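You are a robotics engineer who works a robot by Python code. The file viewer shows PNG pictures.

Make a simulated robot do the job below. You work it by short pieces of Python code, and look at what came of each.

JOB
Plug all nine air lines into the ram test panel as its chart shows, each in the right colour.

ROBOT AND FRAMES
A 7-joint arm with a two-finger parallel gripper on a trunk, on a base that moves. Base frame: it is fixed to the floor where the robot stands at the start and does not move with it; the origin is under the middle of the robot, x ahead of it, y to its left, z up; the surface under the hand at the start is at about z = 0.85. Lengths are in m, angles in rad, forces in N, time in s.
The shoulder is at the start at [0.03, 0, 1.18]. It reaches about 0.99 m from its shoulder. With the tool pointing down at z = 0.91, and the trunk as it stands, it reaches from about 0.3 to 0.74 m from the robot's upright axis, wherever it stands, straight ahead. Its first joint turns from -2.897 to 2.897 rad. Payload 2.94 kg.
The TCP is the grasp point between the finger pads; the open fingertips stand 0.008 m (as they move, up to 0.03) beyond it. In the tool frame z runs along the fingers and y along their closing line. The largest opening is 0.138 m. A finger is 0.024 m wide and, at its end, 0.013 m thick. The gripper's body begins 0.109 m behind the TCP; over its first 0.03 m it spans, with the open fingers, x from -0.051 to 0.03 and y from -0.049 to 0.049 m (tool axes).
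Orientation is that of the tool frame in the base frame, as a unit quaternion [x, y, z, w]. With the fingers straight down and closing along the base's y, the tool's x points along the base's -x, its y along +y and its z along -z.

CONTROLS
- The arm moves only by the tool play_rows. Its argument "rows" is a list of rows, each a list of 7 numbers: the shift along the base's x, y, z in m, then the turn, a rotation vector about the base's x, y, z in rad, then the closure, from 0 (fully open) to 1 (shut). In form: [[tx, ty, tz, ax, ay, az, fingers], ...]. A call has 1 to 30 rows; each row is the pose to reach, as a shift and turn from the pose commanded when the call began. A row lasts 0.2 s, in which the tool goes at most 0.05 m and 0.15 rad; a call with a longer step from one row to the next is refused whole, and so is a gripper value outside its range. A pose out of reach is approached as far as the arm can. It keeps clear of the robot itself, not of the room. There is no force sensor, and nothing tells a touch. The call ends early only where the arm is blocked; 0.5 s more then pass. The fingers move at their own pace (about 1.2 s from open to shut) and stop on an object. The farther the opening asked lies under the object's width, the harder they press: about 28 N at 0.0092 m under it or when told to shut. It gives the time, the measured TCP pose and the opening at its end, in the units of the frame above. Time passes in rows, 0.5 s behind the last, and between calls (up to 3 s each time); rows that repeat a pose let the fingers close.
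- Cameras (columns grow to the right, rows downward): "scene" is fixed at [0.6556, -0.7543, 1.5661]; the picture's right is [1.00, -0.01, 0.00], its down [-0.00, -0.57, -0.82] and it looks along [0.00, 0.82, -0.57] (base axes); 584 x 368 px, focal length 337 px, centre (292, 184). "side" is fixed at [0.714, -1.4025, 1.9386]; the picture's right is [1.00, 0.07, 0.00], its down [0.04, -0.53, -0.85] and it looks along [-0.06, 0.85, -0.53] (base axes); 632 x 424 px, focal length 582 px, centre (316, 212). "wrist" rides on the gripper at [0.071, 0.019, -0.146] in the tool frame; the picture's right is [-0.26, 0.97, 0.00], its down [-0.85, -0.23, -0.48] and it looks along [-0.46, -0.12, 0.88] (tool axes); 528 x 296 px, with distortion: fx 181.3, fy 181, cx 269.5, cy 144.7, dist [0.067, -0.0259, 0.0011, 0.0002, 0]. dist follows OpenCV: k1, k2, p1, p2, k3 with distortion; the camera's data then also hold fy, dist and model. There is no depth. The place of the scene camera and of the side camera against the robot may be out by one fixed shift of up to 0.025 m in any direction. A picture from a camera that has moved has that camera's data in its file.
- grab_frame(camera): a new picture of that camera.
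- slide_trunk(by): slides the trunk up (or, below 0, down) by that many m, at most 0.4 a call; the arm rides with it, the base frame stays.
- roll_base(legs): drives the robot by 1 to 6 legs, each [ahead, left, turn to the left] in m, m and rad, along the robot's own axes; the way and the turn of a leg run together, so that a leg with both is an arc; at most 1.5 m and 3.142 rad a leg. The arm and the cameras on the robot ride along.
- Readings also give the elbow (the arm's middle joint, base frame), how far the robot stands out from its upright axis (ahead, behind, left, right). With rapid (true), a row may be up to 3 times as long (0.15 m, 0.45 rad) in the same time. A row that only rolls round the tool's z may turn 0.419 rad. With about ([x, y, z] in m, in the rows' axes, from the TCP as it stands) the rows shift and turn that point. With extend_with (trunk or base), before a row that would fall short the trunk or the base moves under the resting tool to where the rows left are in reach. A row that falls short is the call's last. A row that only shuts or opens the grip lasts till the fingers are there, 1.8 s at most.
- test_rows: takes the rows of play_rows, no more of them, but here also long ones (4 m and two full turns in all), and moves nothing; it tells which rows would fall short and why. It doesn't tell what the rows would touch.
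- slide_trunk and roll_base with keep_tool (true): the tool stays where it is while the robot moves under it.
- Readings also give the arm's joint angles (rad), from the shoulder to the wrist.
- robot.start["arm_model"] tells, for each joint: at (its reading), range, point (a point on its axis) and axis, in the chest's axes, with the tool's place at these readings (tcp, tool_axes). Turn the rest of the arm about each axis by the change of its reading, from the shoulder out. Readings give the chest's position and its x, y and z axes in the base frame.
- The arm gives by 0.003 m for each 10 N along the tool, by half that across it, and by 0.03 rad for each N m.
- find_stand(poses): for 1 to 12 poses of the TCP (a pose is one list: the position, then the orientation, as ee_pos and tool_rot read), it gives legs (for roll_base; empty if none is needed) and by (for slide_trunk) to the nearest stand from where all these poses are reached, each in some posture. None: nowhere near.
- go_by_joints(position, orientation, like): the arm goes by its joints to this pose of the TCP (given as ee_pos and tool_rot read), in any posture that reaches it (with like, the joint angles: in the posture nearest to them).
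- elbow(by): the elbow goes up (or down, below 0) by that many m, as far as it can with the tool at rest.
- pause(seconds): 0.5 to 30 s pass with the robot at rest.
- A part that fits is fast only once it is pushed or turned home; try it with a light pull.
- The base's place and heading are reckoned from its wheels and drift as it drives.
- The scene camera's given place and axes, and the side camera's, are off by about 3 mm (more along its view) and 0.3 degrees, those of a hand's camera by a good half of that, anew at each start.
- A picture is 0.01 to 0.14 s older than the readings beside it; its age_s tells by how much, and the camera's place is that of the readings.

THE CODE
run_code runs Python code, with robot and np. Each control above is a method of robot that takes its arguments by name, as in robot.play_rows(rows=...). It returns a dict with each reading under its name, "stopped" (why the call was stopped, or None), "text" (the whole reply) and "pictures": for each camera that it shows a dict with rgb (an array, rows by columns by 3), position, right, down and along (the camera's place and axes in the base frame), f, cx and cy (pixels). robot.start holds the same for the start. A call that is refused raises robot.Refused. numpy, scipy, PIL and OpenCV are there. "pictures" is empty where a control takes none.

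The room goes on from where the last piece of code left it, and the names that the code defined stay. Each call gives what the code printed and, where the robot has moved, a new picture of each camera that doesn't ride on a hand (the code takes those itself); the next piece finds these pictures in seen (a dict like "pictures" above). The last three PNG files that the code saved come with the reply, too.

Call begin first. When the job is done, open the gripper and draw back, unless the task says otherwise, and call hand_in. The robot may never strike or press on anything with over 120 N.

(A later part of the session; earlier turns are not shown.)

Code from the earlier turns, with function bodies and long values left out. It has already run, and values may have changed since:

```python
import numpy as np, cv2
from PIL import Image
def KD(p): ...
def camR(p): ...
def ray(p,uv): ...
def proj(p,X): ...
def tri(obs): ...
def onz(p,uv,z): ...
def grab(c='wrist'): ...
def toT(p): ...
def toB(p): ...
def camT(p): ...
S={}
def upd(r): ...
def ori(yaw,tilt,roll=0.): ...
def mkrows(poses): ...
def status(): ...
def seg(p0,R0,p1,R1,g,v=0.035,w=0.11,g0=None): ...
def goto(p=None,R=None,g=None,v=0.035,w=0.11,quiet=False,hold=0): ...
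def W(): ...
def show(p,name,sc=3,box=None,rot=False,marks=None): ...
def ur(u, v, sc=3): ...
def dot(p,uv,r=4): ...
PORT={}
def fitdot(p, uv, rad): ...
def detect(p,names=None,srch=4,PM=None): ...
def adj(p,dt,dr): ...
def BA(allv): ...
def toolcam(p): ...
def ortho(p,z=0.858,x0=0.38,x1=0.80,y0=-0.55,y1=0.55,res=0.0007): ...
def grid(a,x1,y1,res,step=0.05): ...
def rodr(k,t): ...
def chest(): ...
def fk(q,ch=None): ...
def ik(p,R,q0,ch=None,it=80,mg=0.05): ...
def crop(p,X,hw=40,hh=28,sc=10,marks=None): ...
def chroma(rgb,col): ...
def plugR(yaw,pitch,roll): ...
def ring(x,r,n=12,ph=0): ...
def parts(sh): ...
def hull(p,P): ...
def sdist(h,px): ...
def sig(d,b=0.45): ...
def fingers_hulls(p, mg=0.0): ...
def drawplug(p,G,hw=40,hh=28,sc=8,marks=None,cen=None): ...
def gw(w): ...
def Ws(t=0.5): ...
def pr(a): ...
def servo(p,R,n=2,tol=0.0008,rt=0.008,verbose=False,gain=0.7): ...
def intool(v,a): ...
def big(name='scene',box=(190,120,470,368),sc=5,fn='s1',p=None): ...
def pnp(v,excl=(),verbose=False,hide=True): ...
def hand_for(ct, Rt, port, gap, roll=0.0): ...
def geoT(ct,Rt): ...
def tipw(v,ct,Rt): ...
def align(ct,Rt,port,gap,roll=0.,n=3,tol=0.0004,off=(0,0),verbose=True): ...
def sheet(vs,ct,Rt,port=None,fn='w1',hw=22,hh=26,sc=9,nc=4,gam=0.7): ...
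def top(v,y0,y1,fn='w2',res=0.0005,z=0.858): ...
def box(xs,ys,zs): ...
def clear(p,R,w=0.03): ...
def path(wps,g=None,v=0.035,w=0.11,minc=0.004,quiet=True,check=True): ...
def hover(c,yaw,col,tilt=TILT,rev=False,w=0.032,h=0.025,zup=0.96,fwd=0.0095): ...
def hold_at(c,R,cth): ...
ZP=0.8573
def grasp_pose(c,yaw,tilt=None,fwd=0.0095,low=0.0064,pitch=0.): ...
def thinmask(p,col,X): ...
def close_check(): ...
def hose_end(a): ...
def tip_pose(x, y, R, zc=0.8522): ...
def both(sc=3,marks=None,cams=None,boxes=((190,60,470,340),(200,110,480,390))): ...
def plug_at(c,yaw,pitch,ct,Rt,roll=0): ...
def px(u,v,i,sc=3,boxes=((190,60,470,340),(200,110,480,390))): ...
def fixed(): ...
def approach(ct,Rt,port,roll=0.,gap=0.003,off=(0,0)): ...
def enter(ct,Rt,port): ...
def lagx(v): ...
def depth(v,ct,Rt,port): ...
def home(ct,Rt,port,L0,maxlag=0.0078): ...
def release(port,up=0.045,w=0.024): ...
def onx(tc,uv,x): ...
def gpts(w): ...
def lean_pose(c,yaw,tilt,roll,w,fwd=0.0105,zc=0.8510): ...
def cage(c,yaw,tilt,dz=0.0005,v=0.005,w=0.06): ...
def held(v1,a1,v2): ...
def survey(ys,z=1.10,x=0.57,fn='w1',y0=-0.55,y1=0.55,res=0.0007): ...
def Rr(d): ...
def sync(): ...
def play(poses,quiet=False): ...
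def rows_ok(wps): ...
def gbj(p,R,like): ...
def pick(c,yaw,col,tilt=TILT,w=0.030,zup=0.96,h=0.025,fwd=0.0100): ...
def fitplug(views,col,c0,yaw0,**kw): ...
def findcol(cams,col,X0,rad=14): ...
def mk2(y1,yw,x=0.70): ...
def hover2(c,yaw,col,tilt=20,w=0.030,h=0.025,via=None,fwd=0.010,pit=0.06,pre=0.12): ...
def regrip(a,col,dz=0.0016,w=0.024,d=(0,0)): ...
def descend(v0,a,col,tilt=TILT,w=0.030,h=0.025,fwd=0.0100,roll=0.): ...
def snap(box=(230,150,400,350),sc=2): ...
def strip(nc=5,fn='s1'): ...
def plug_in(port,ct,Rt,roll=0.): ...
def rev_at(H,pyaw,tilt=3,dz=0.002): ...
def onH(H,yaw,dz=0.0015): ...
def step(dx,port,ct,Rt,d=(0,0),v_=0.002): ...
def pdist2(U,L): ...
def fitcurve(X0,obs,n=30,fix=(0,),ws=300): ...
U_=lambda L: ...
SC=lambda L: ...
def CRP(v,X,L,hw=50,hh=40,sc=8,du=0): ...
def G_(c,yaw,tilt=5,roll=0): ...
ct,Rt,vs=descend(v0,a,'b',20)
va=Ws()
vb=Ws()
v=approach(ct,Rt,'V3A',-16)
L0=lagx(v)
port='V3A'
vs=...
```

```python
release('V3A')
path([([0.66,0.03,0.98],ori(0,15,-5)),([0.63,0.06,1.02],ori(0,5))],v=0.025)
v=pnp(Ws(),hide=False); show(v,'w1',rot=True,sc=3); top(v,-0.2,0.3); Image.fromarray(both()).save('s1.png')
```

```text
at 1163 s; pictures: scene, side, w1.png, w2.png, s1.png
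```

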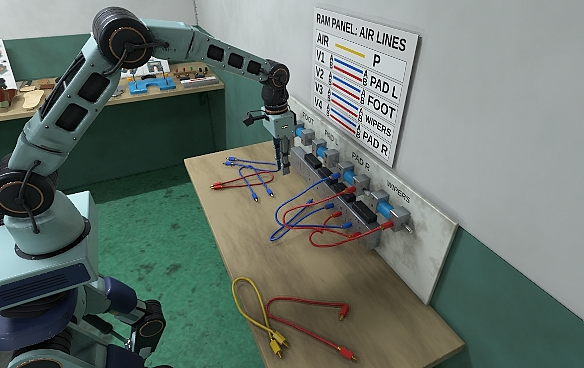

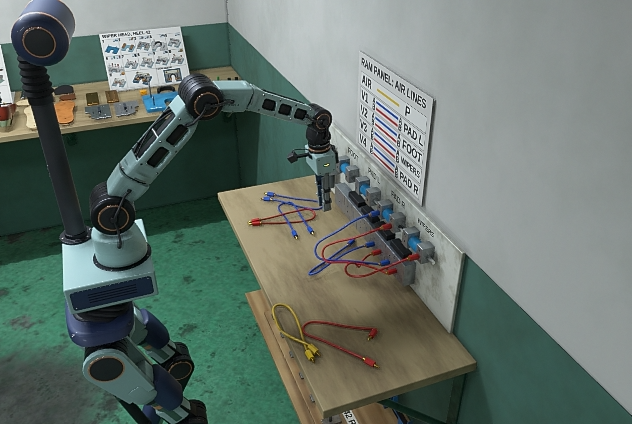

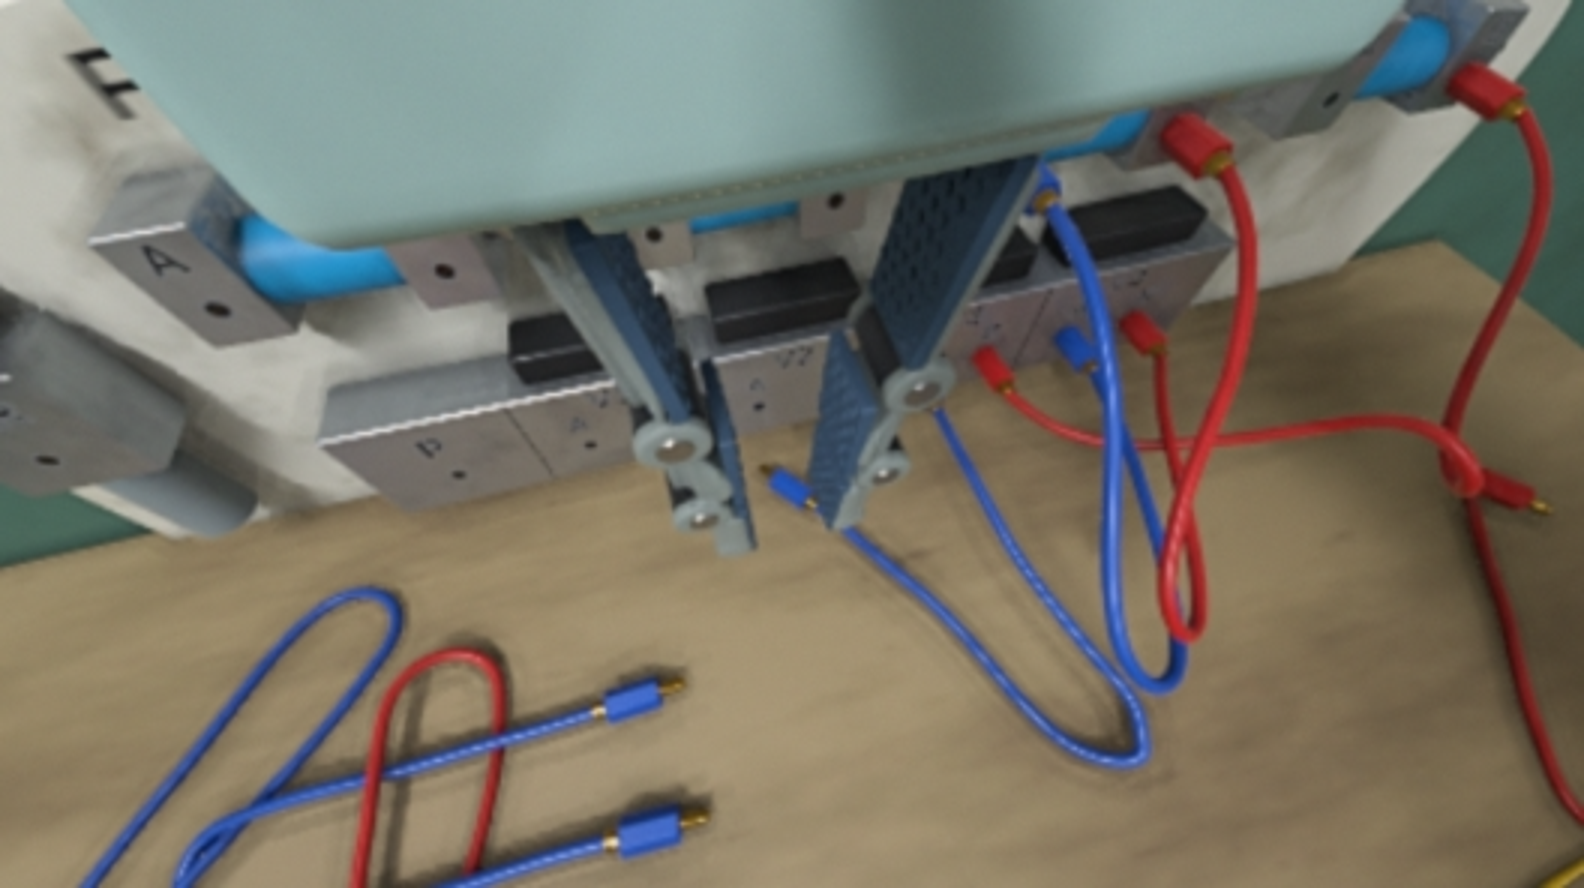

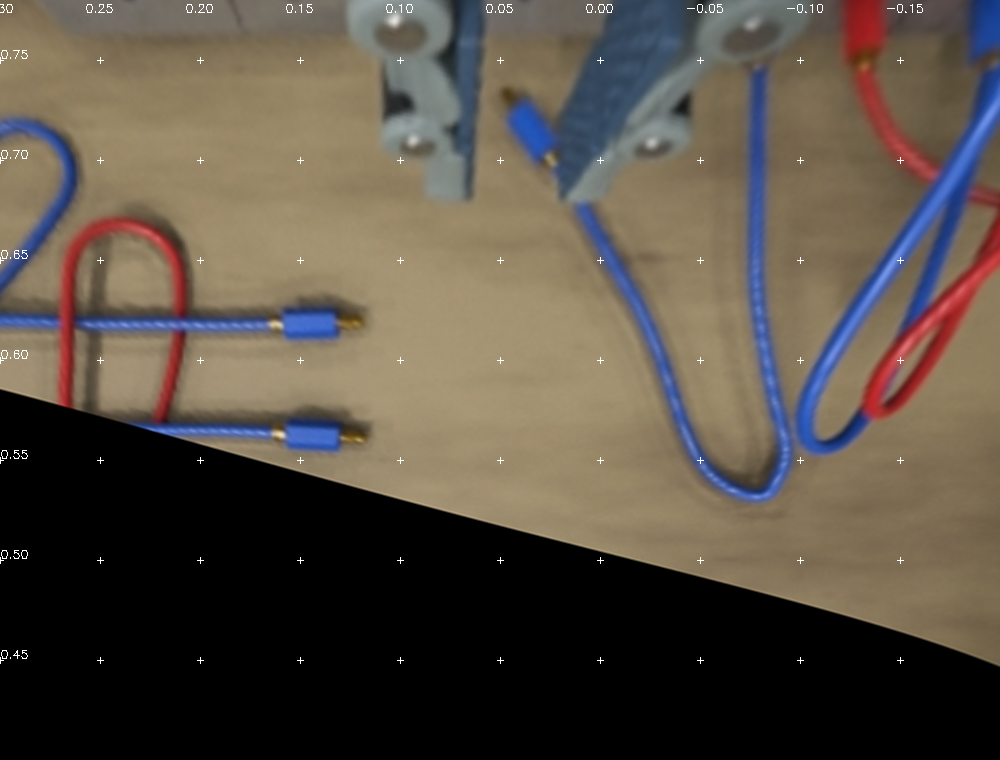

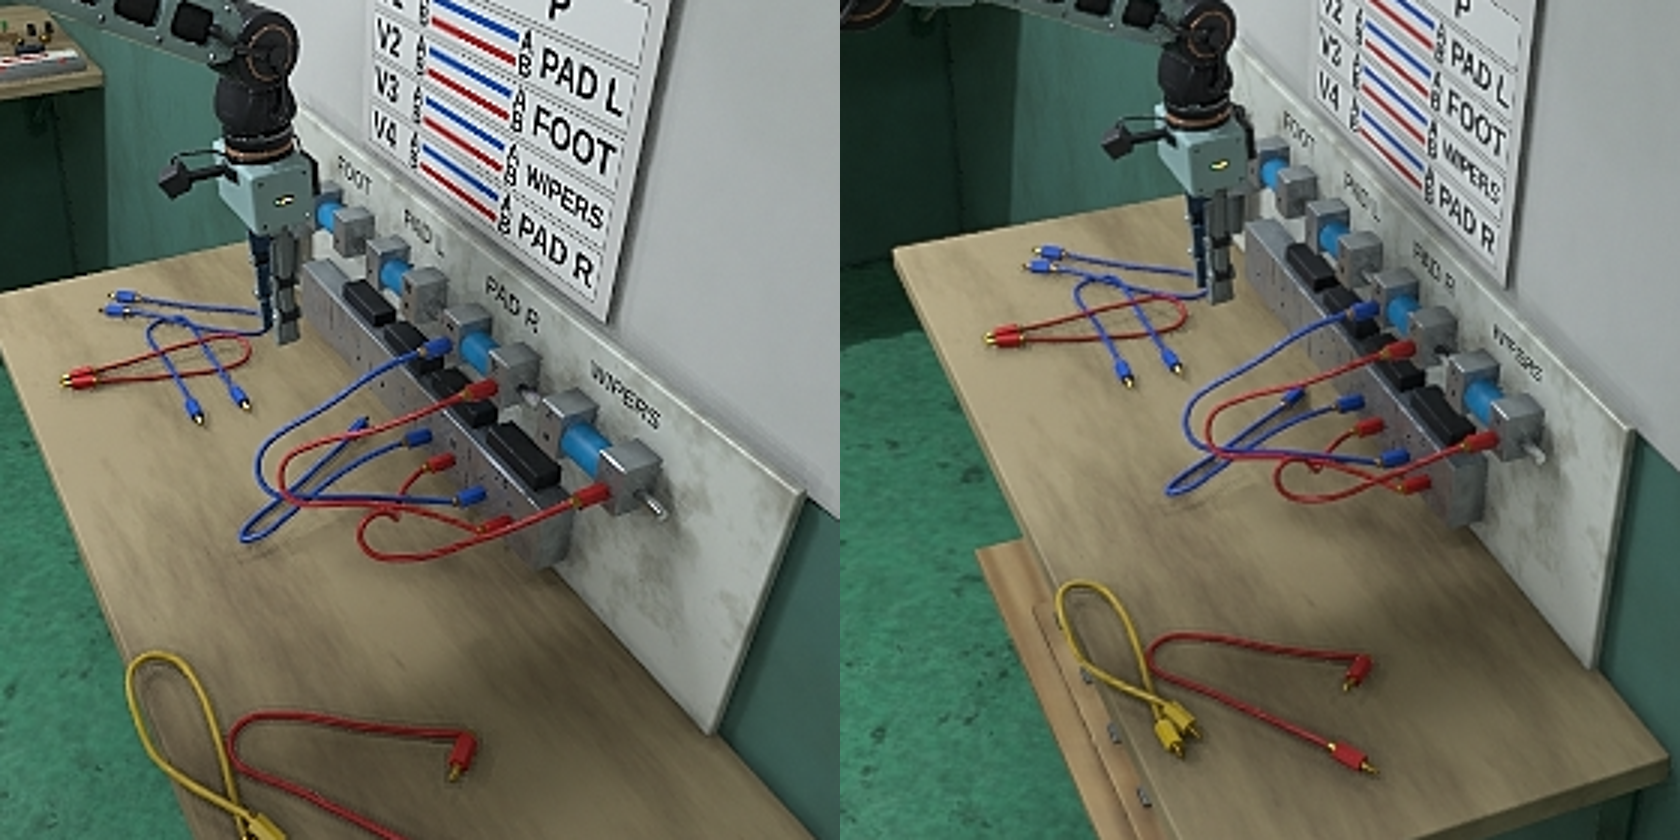

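```python
v0,a,G=hover2([0.715,0.034,ZP],30,'b',tilt=20,pre=0.04,via=[([0.66,0.06,1.0],ori(20,15))])
```

```text
clear at grasp (0.0118, 'tip')
c=[0.7134 0.0331 0.8573] ypr=[37.8 -0.   0.1] 0.089 t=1167.4 p=[0.7079 0.0256 0.9088] err_mm=[ 2.9 -2.6  0.6] roterr=[ 0.001  0.001 -0.004] w=0.0295 q=[ 0.26  0.93  0.38  1.36 -0.19  0.6  -0.45]
at 1167 s; pictures: scene, side, w1.png, w2.png
```

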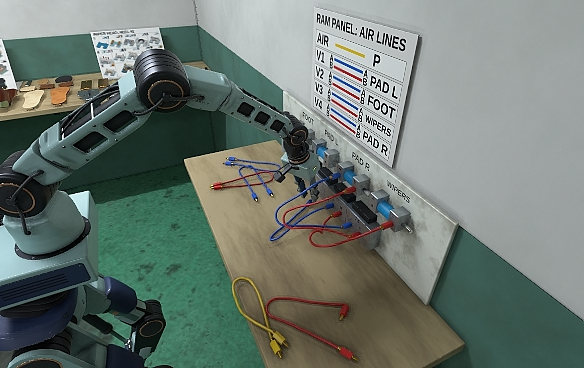

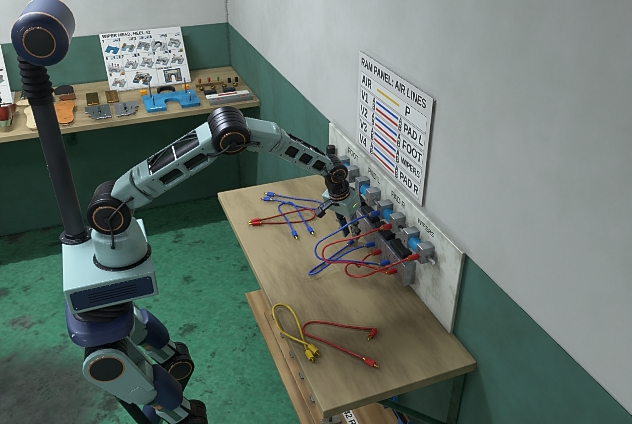

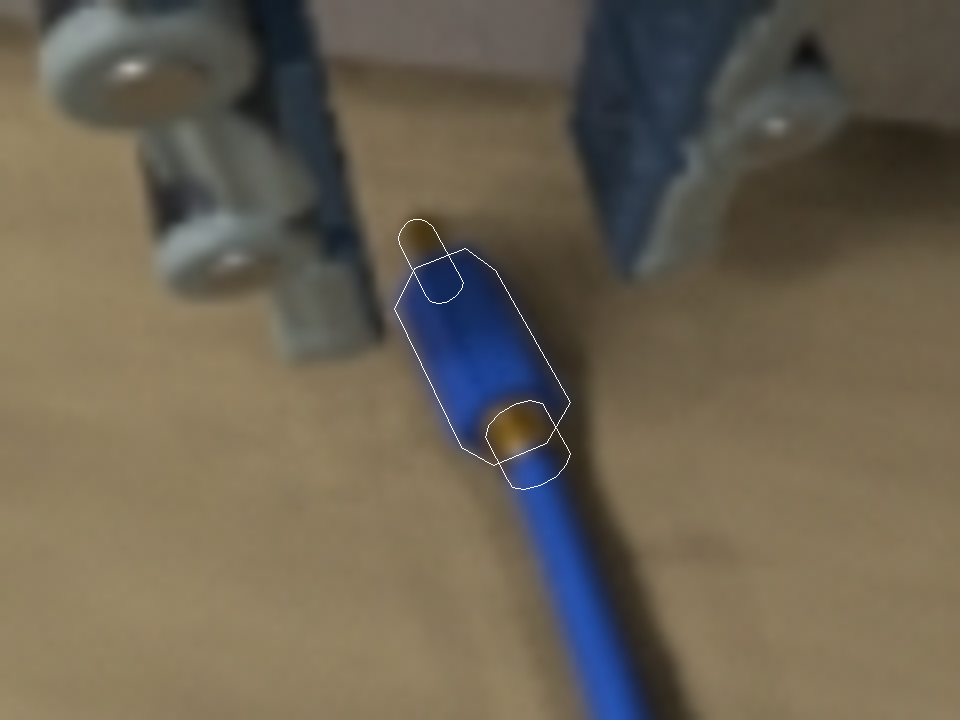

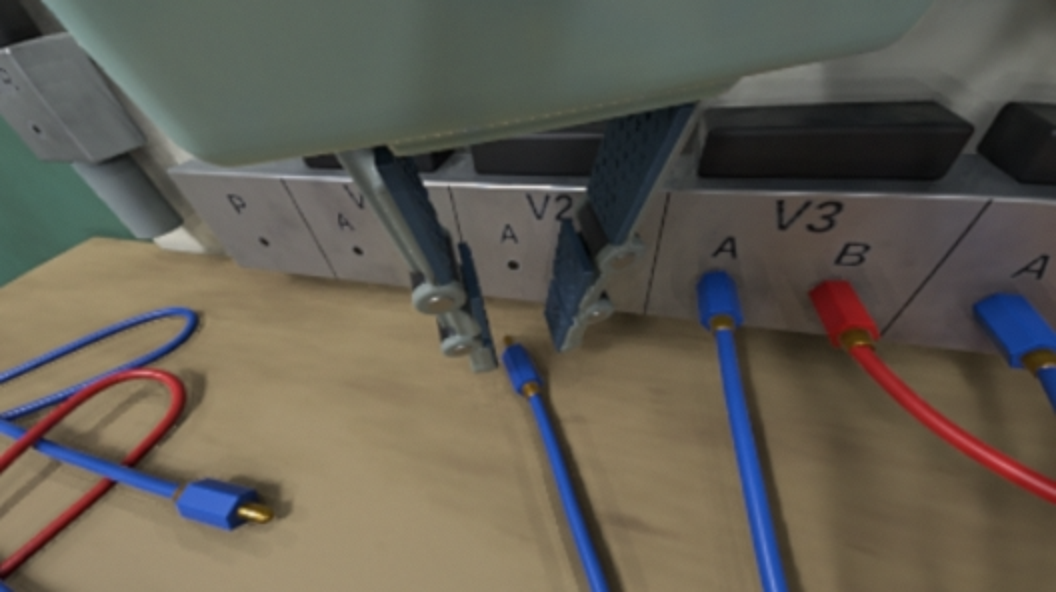

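```python
a[3]=np.radians(35)
ct,Rt,vs=descend(v0,a,'b',20)
print(ct)
sheet(vs,ct,Rt)
v=vs[-1]; top(v,-0.2,0.25);
```

```text
low c=[0.7125 0.0327 0.8573] ypr=[40.1 -0.   0.3] 0.15 corner z 0.8505 [-0.0013  0.0007  0.0276]
closed t=1171.7 p=[0.7046 0.0256 0.8821] err_mm=[ 2.4 -2.7 -0.3] roterr=[-0.001  0.002 -0.004] w=0.0161 q=[ 0.29  0.99  0.41  1.34 -0.21  0.59 -0.55]
[-0.0013  0.0008  0.0276]
at 1172 s; pictures: scene, side, w1.png, w2.png
```

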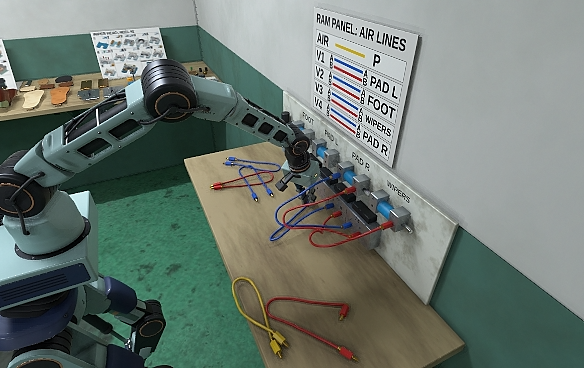

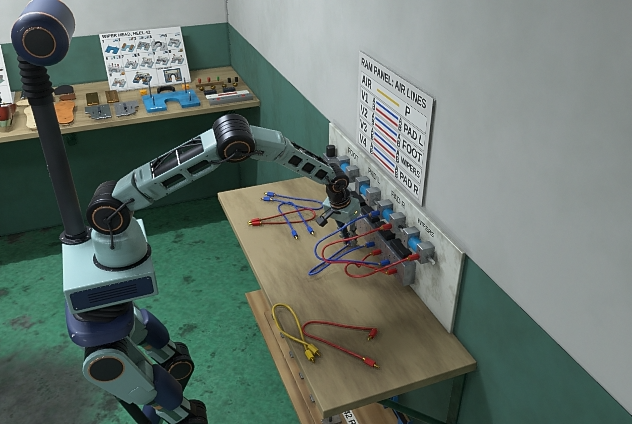

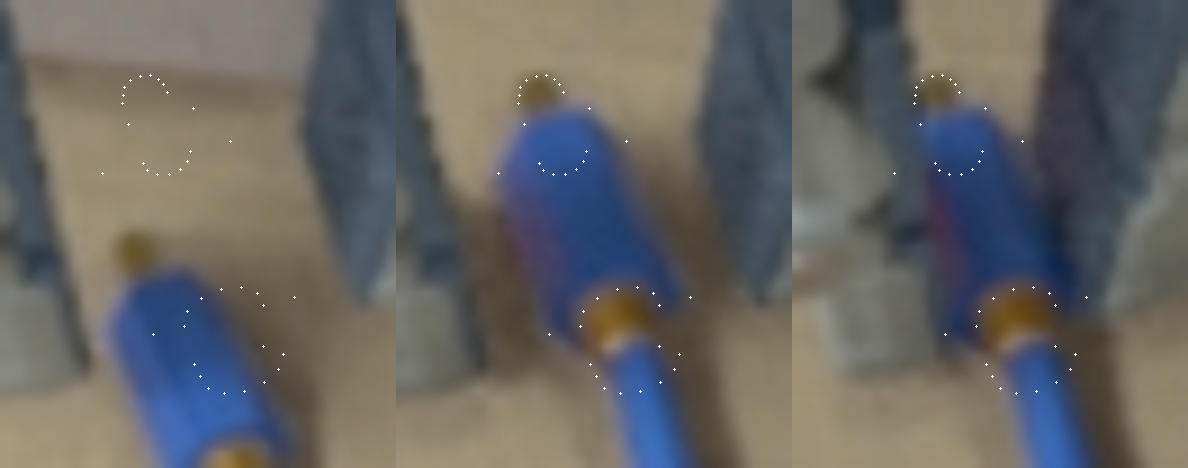

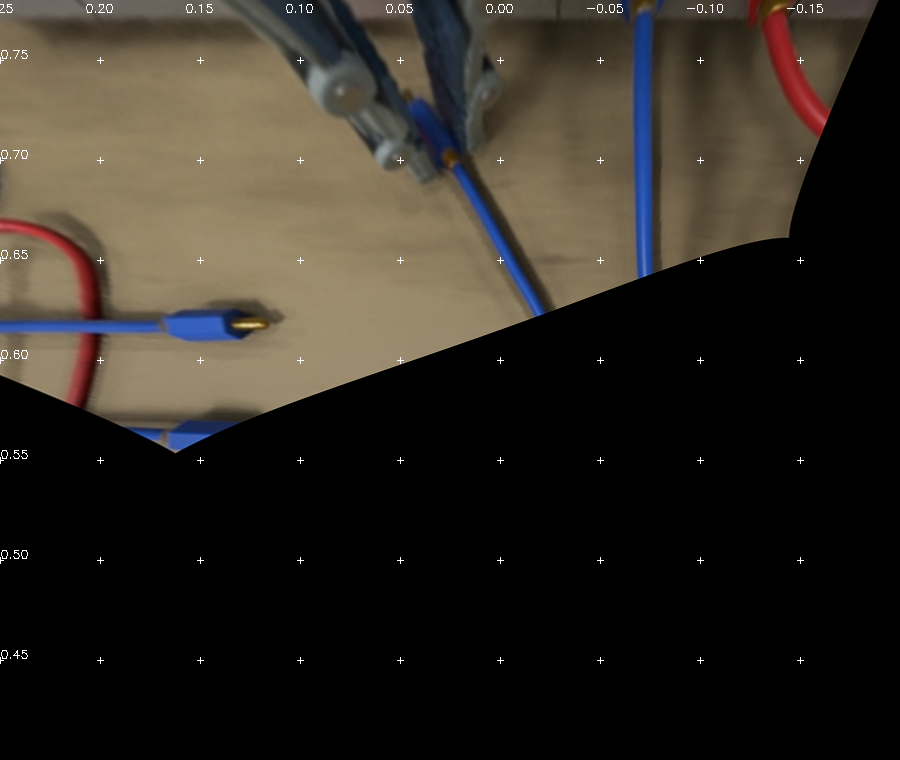

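```python
ims=[]; vv=[vs[-1]]
path([plug_at([0.705,0.033,0.875],33,0,ct,Rt),plug_at([0.68,0.045,0.92],20,0,ct,Rt)],v=0.012,w=0.08); vv.append(Ws()); snap((230,130,420,280),2)
path([plug_at([0.65,0.04,1.0],8,0,ct,Rt)],v=0.015,w=0.08); vv.append(Ws()); snap((230,130,420,280),2)
path([plug_at([0.63,-0.02,1.06],0,0,ct,Rt)],v=0.015,w=0.08); vv.append(Ws()); snap((230,130,420,280),2)
path([plug_at([0.63,-0.12,1.07],-10,0,ct,Rt)],v=0.015,w=0.08); vv.append(Ws()); snap((230,130,420,280),2)
print(status()); strip(4); sheet(vv,ct,Rt,nc=5); Image.fromarray(both()).save('s2.png')
```

```text
t=1180.8 p=[ 0.6217 -0.1214  1.0968] err_mm=[ 2.3 -2.5  1.3] roterr=[ 0.001 -0.003 -0.002] w=0.0161 q=[ 0.28  0.43  0.1   1.59 -0.04  0.78  0.  ]
at 1181 s; pictures: scene, side, s1.png, w1.png, s2.png
```

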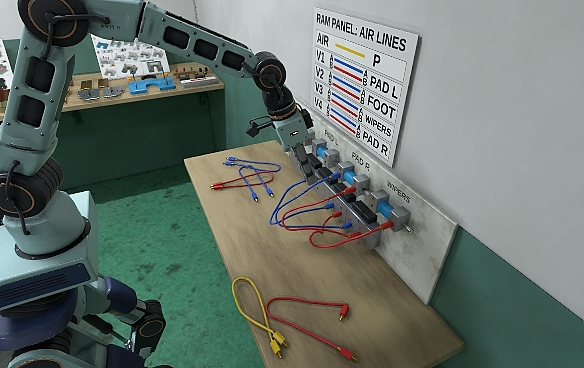

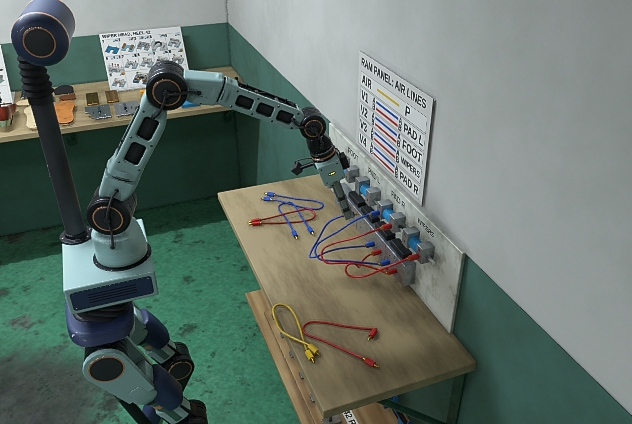

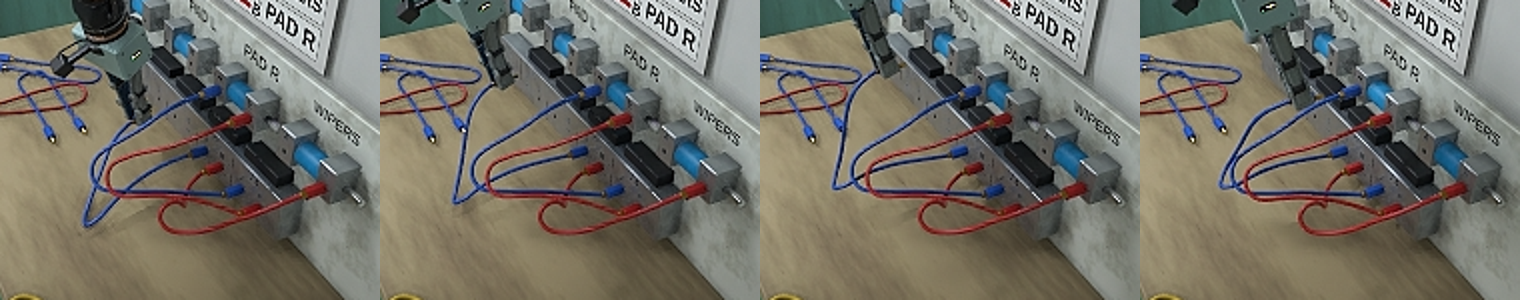

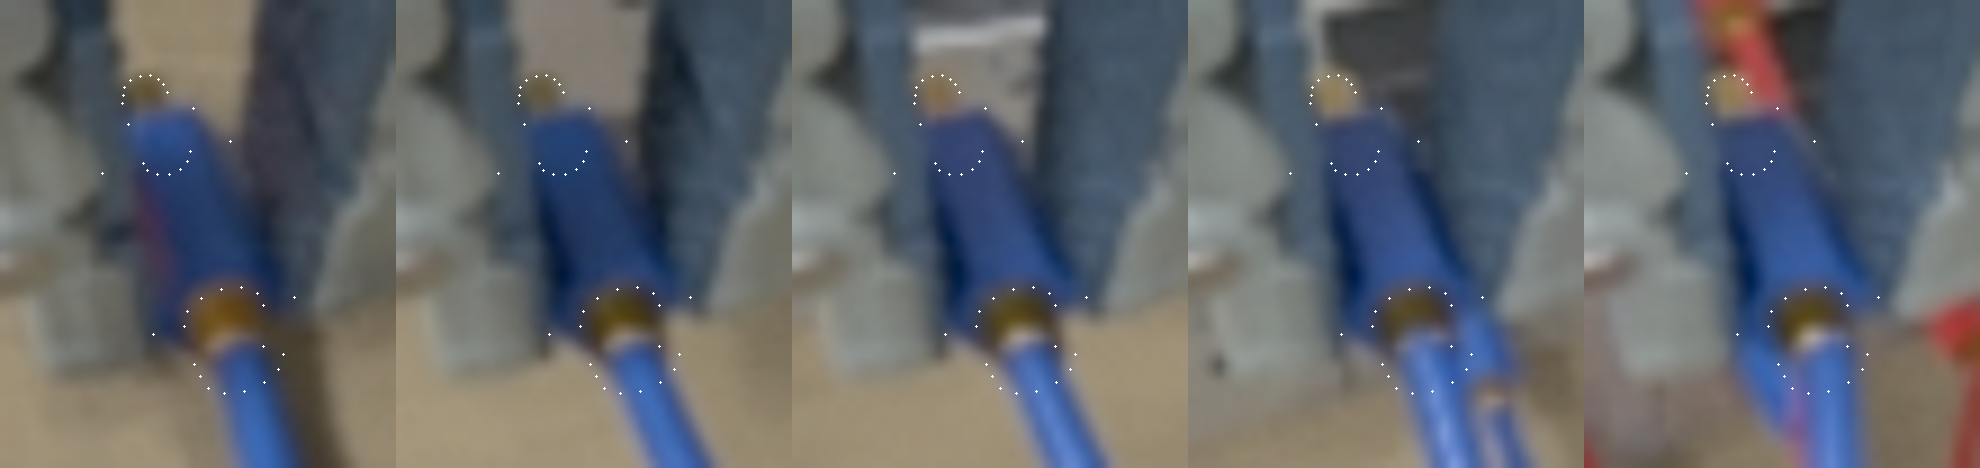

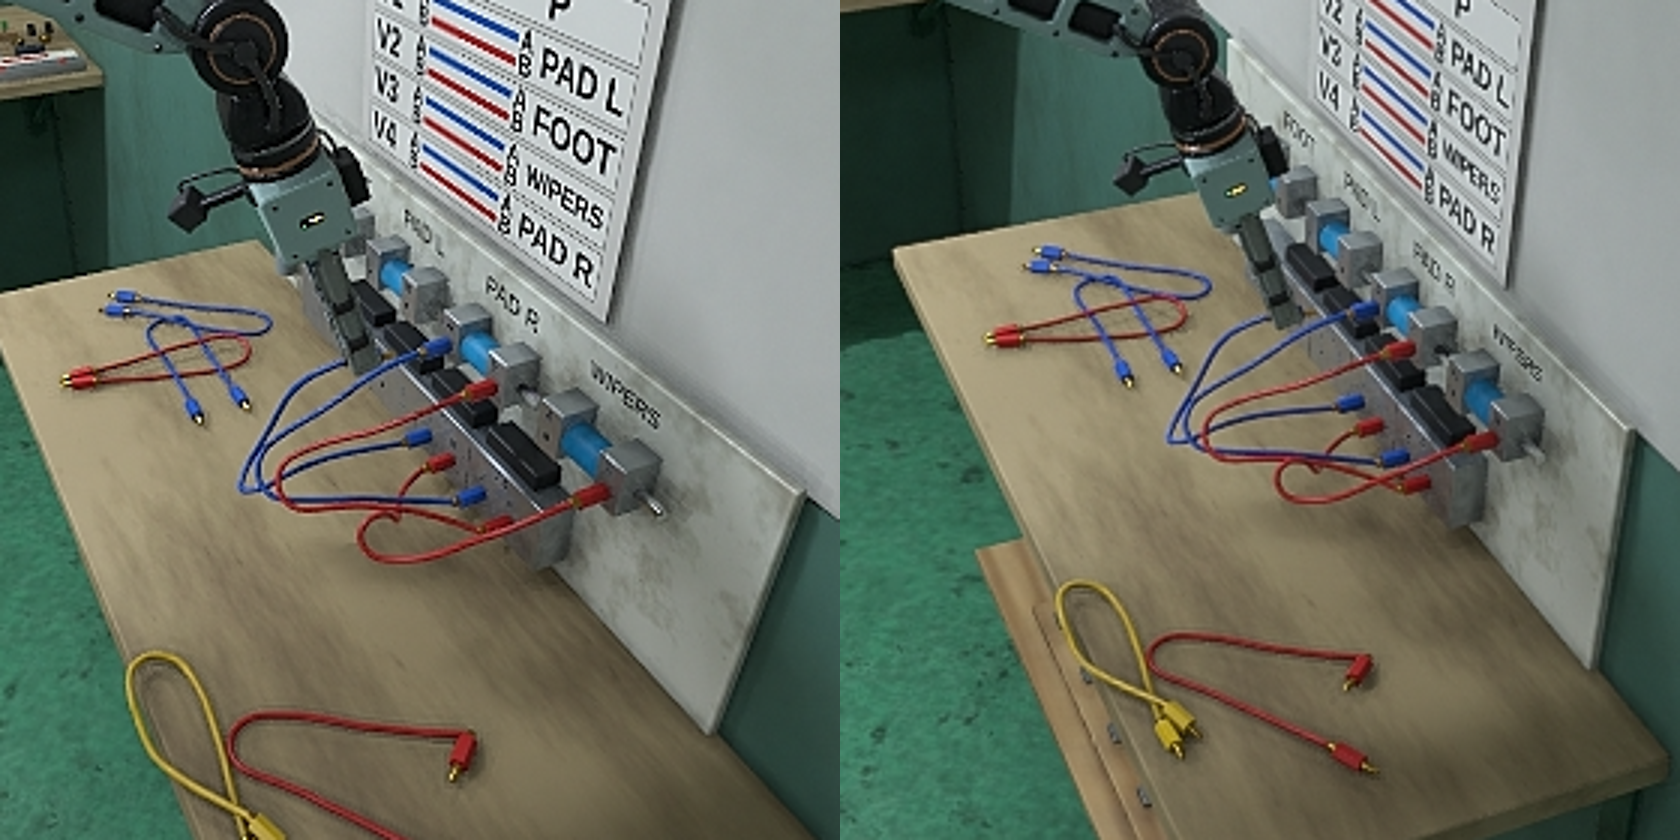

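```python
ims=[]; vv=[vv[-1]]
path([plug_at([0.645,-0.20,1.06],-12,0,ct,Rt)],v=0.012,w=0.08); vv.append(Ws()); snap((230,130,420,280),2)
path([plug_at([0.68,-0.22,1.04],-8,0,ct,Rt)],v=0.01,w=0.08); vv.append(Ws()); snap((230,130,420,280),2)
path([plug_at([0.705,-0.23,1.027],0,0,ct,Rt)],v=0.008,w=0.06); vv.append(Ws()); snap((230,130,420,280),2)
print(status()); sheet(vv,ct,Rt,nc=5); Image.fromarray(both()).save('s2.png'); show(vv[-1],'w2',rot=True,sc=2);
```

```text
t=1186.7 p=[ 0.6956 -0.2337  1.0541] err_mm=[ 1.2 -2.9  1.6] roterr=[-0.001 -0.006 -0.004] w=0.0161 q=[ 0.5   0.78  0.2   1.14 -0.02  0.91 -0.36]
at 1187 s; pictures: scene, side, w1.png, s2.png, w2.png
```

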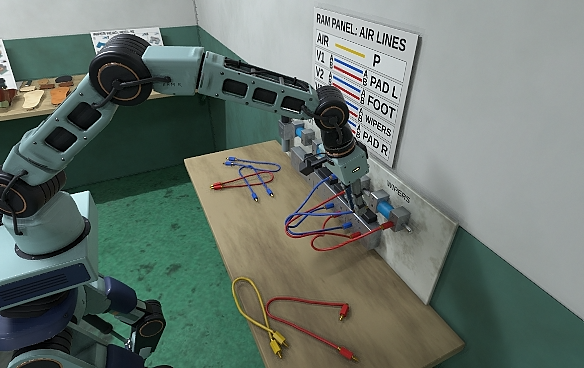

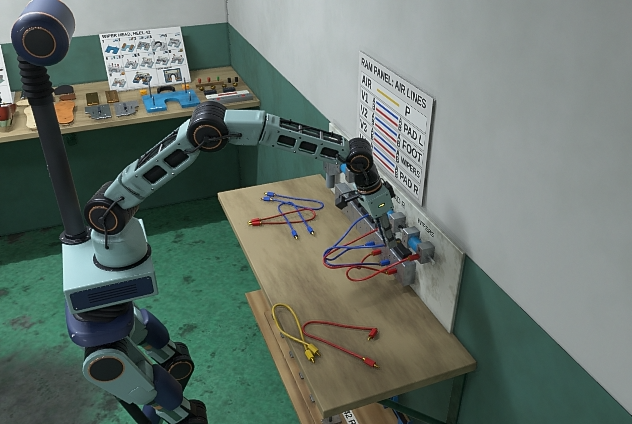

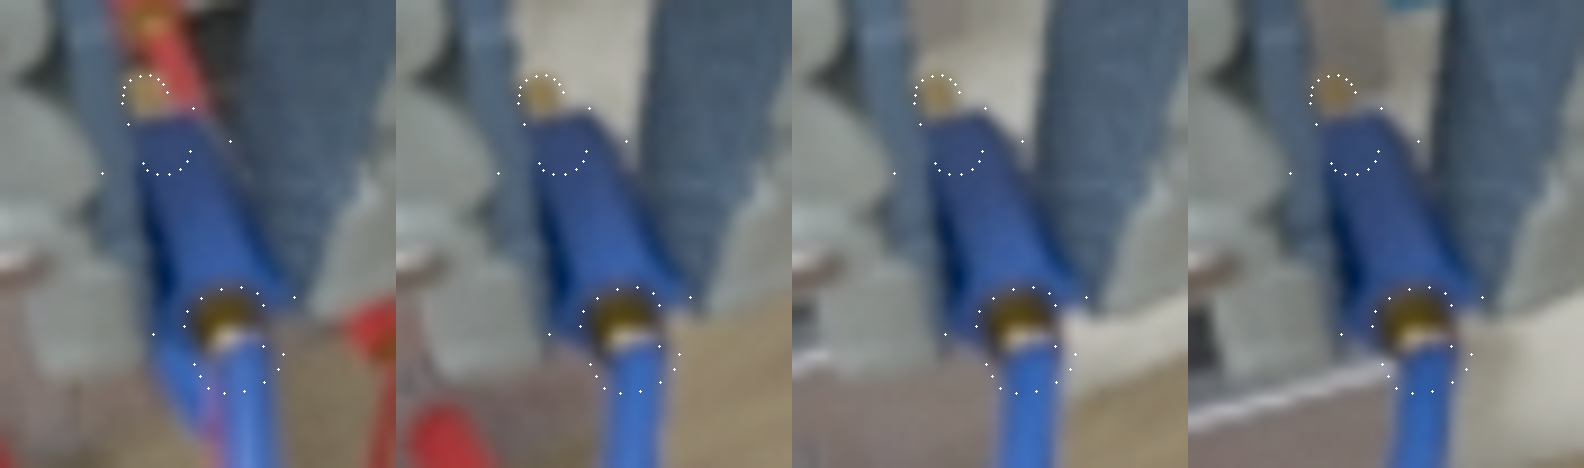

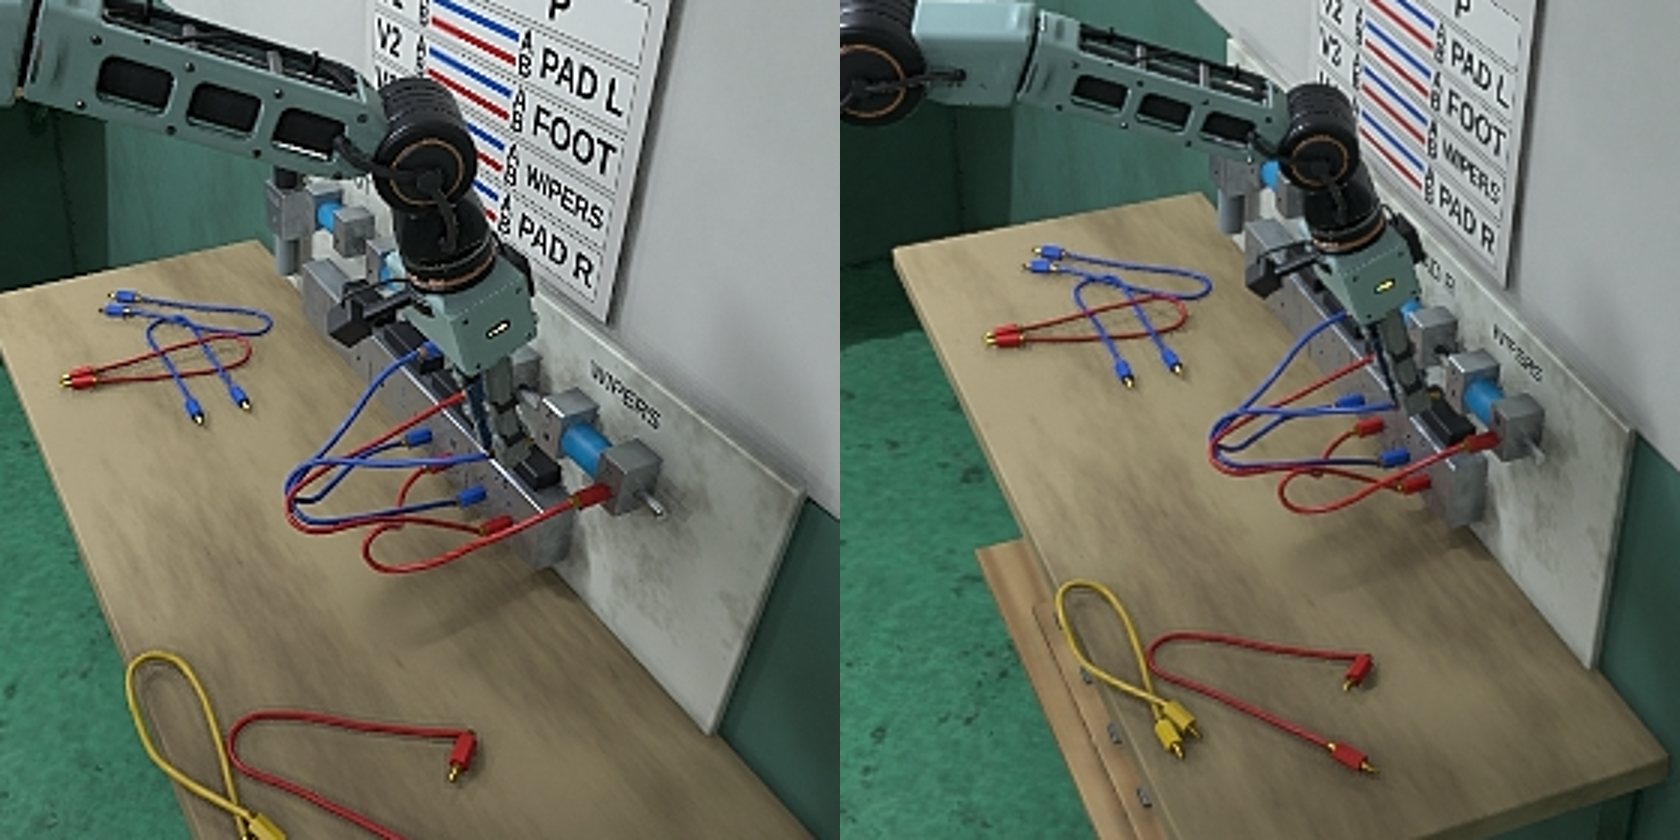

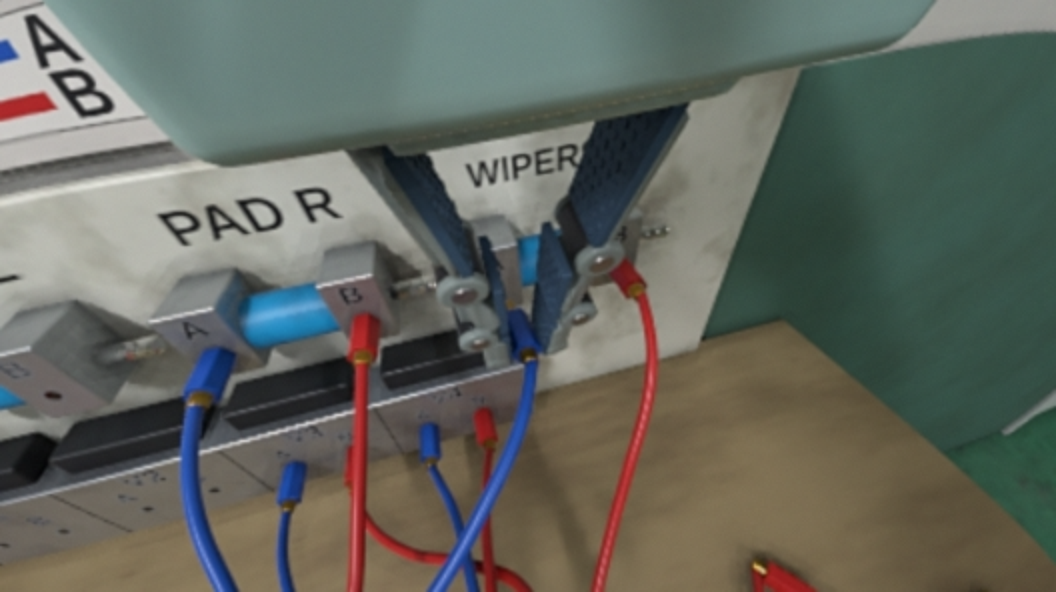

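```python
port='WA'
path([plug_at([0.712,-0.224,1.022],0,0,ct,Rt)],v=0.008,w=0.06); va=pnp(Ws(),excl=[port],verbose=True)
v=approach(ct,Rt,port,0); L0=lagx(v); print(status())
sheet([va,v],ct,Rt,port,sc=14); show(v,'w2',rot=True,sc=3,marks=proj(v,np.array(list(PORT.values()))));
```

```text
pnp ['V2B', 'LB'] shift [-0.2  0.9 -0.2  2.   0.4  0.8] res 0.16
clear at home (0.0021, 'tip')
   align 2 [-0.22  0.03 -0.65] [0.    0.004 0.002]
   align 2 [0.74 0.03 0.53] [-0.001  0.005  0.001]
   align 2 [ 0.19  0.21 -0.23] [-0.001  0.005  0.003]
t=1192.0 p=[ 0.7076 -0.2313  1.0506] err_mm=[-0.1 -2.5  1.1] roterr=[-0.001 -0.006 -0.004] w=0.0161 q=[ 0.48  0.82  0.2   1.07 -0.02  0.93 -0.35]
at 1192 s; pictures: scene, side, w1.png, w2.png
```

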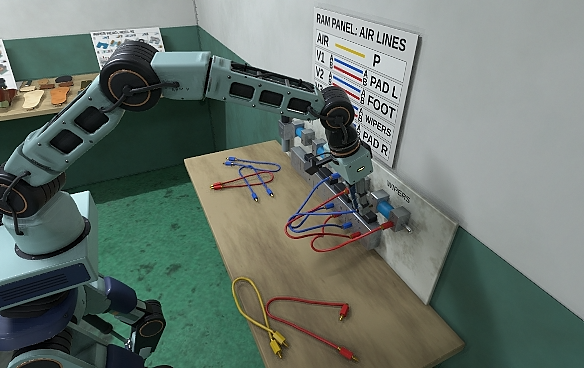

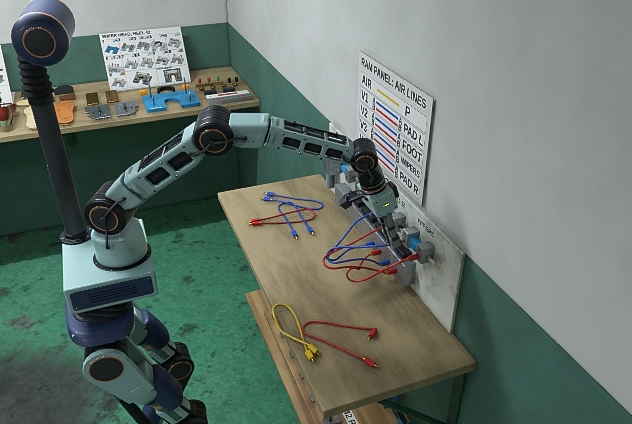

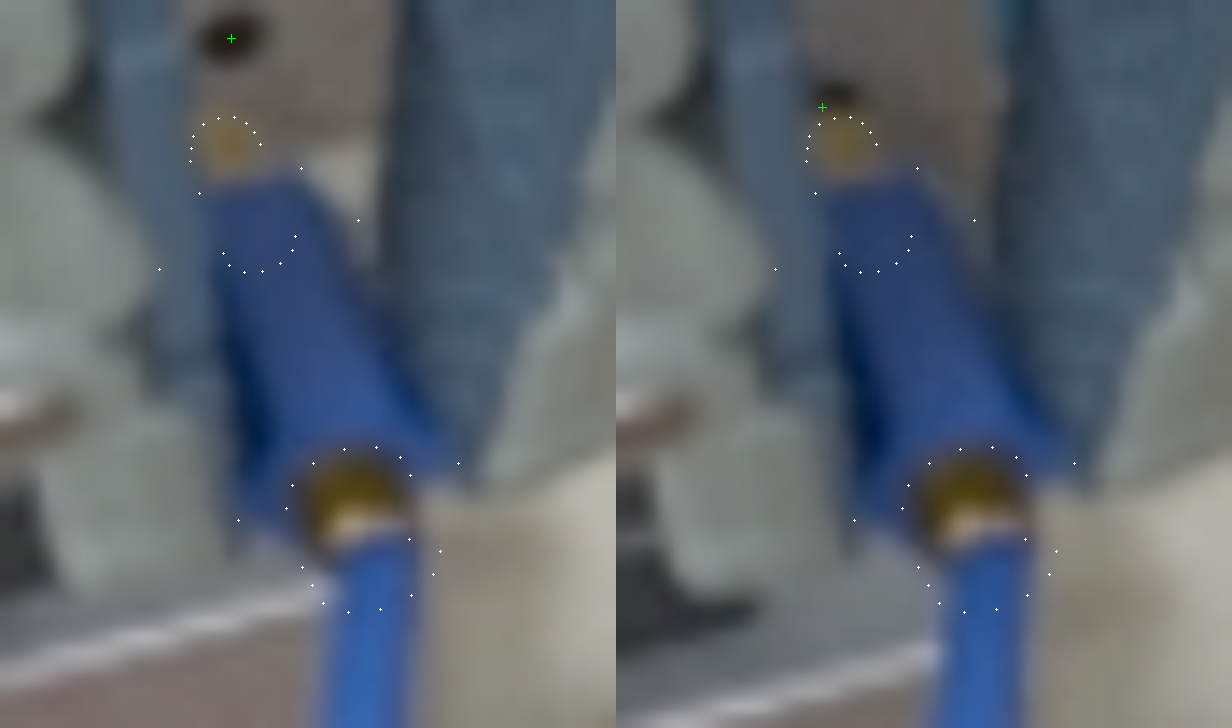

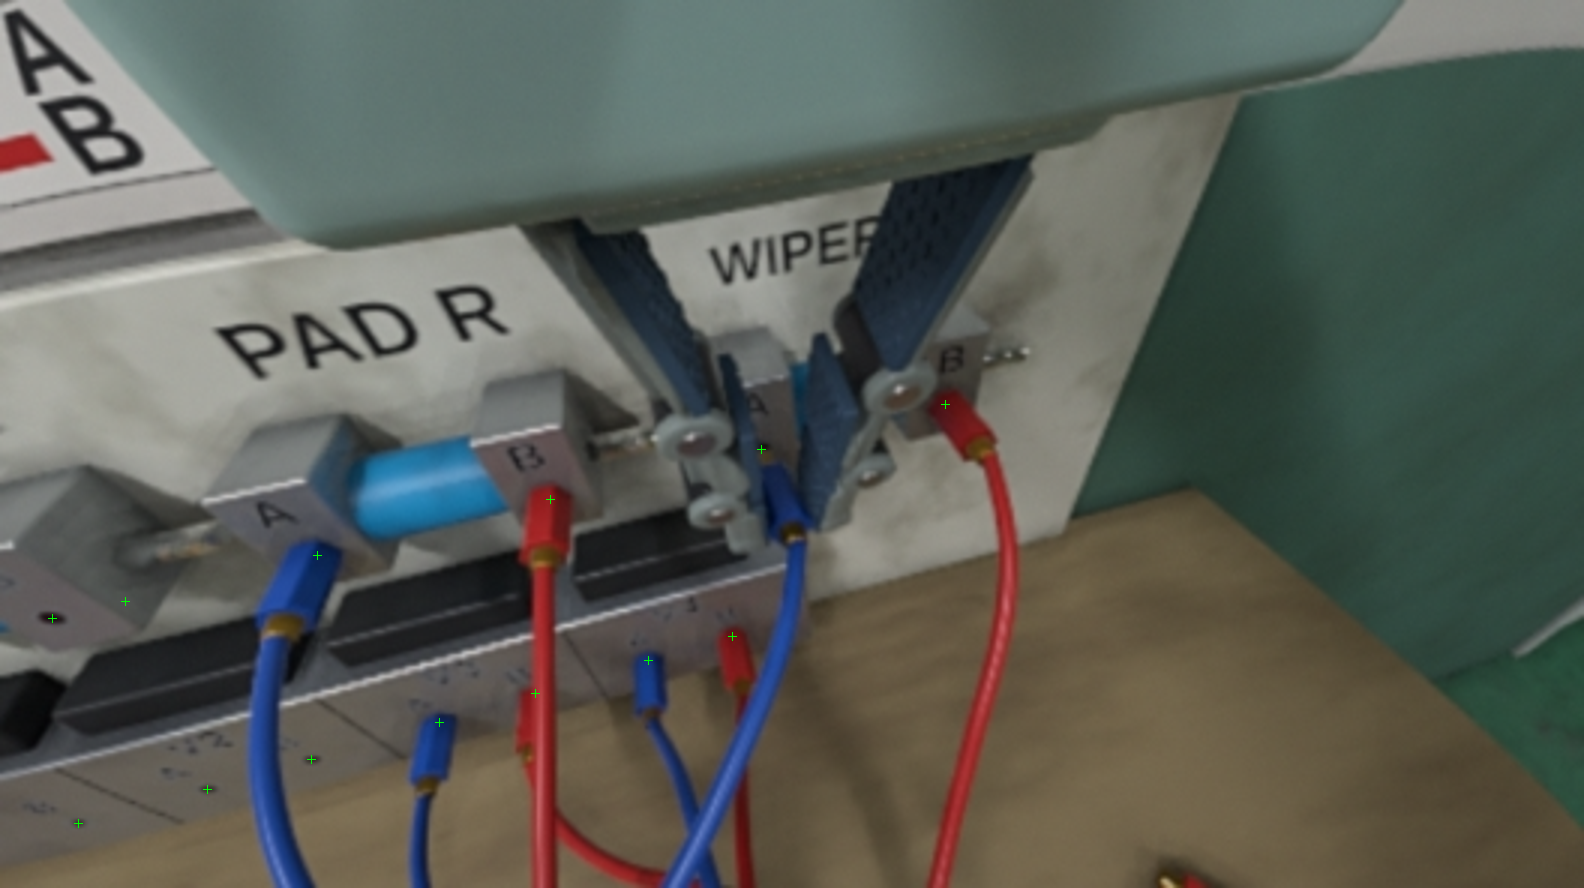

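```python
vs=[v]
vs.append(step(0.004,port,ct,Rt,d=(-0.0003,0)))
vs.append(step(0.003,port,ct,Rt))
sheet(vs,ct,Rt,port,sc=12);
```

```text
step 3 tip-port [ 1.6 -0.1  0.5] lag [ 1.6 -1.9  0.7] rot [ 0.002 -0.005 -0.002] w 0.0161
   step 2 tip-port [3.  0.1 0.1] lag [ 0.2 -1.7  0.4] rot [ 0.003 -0.001 -0.001] w 0.0161
at 1195 s; pictures: scene, side, w1.png
```

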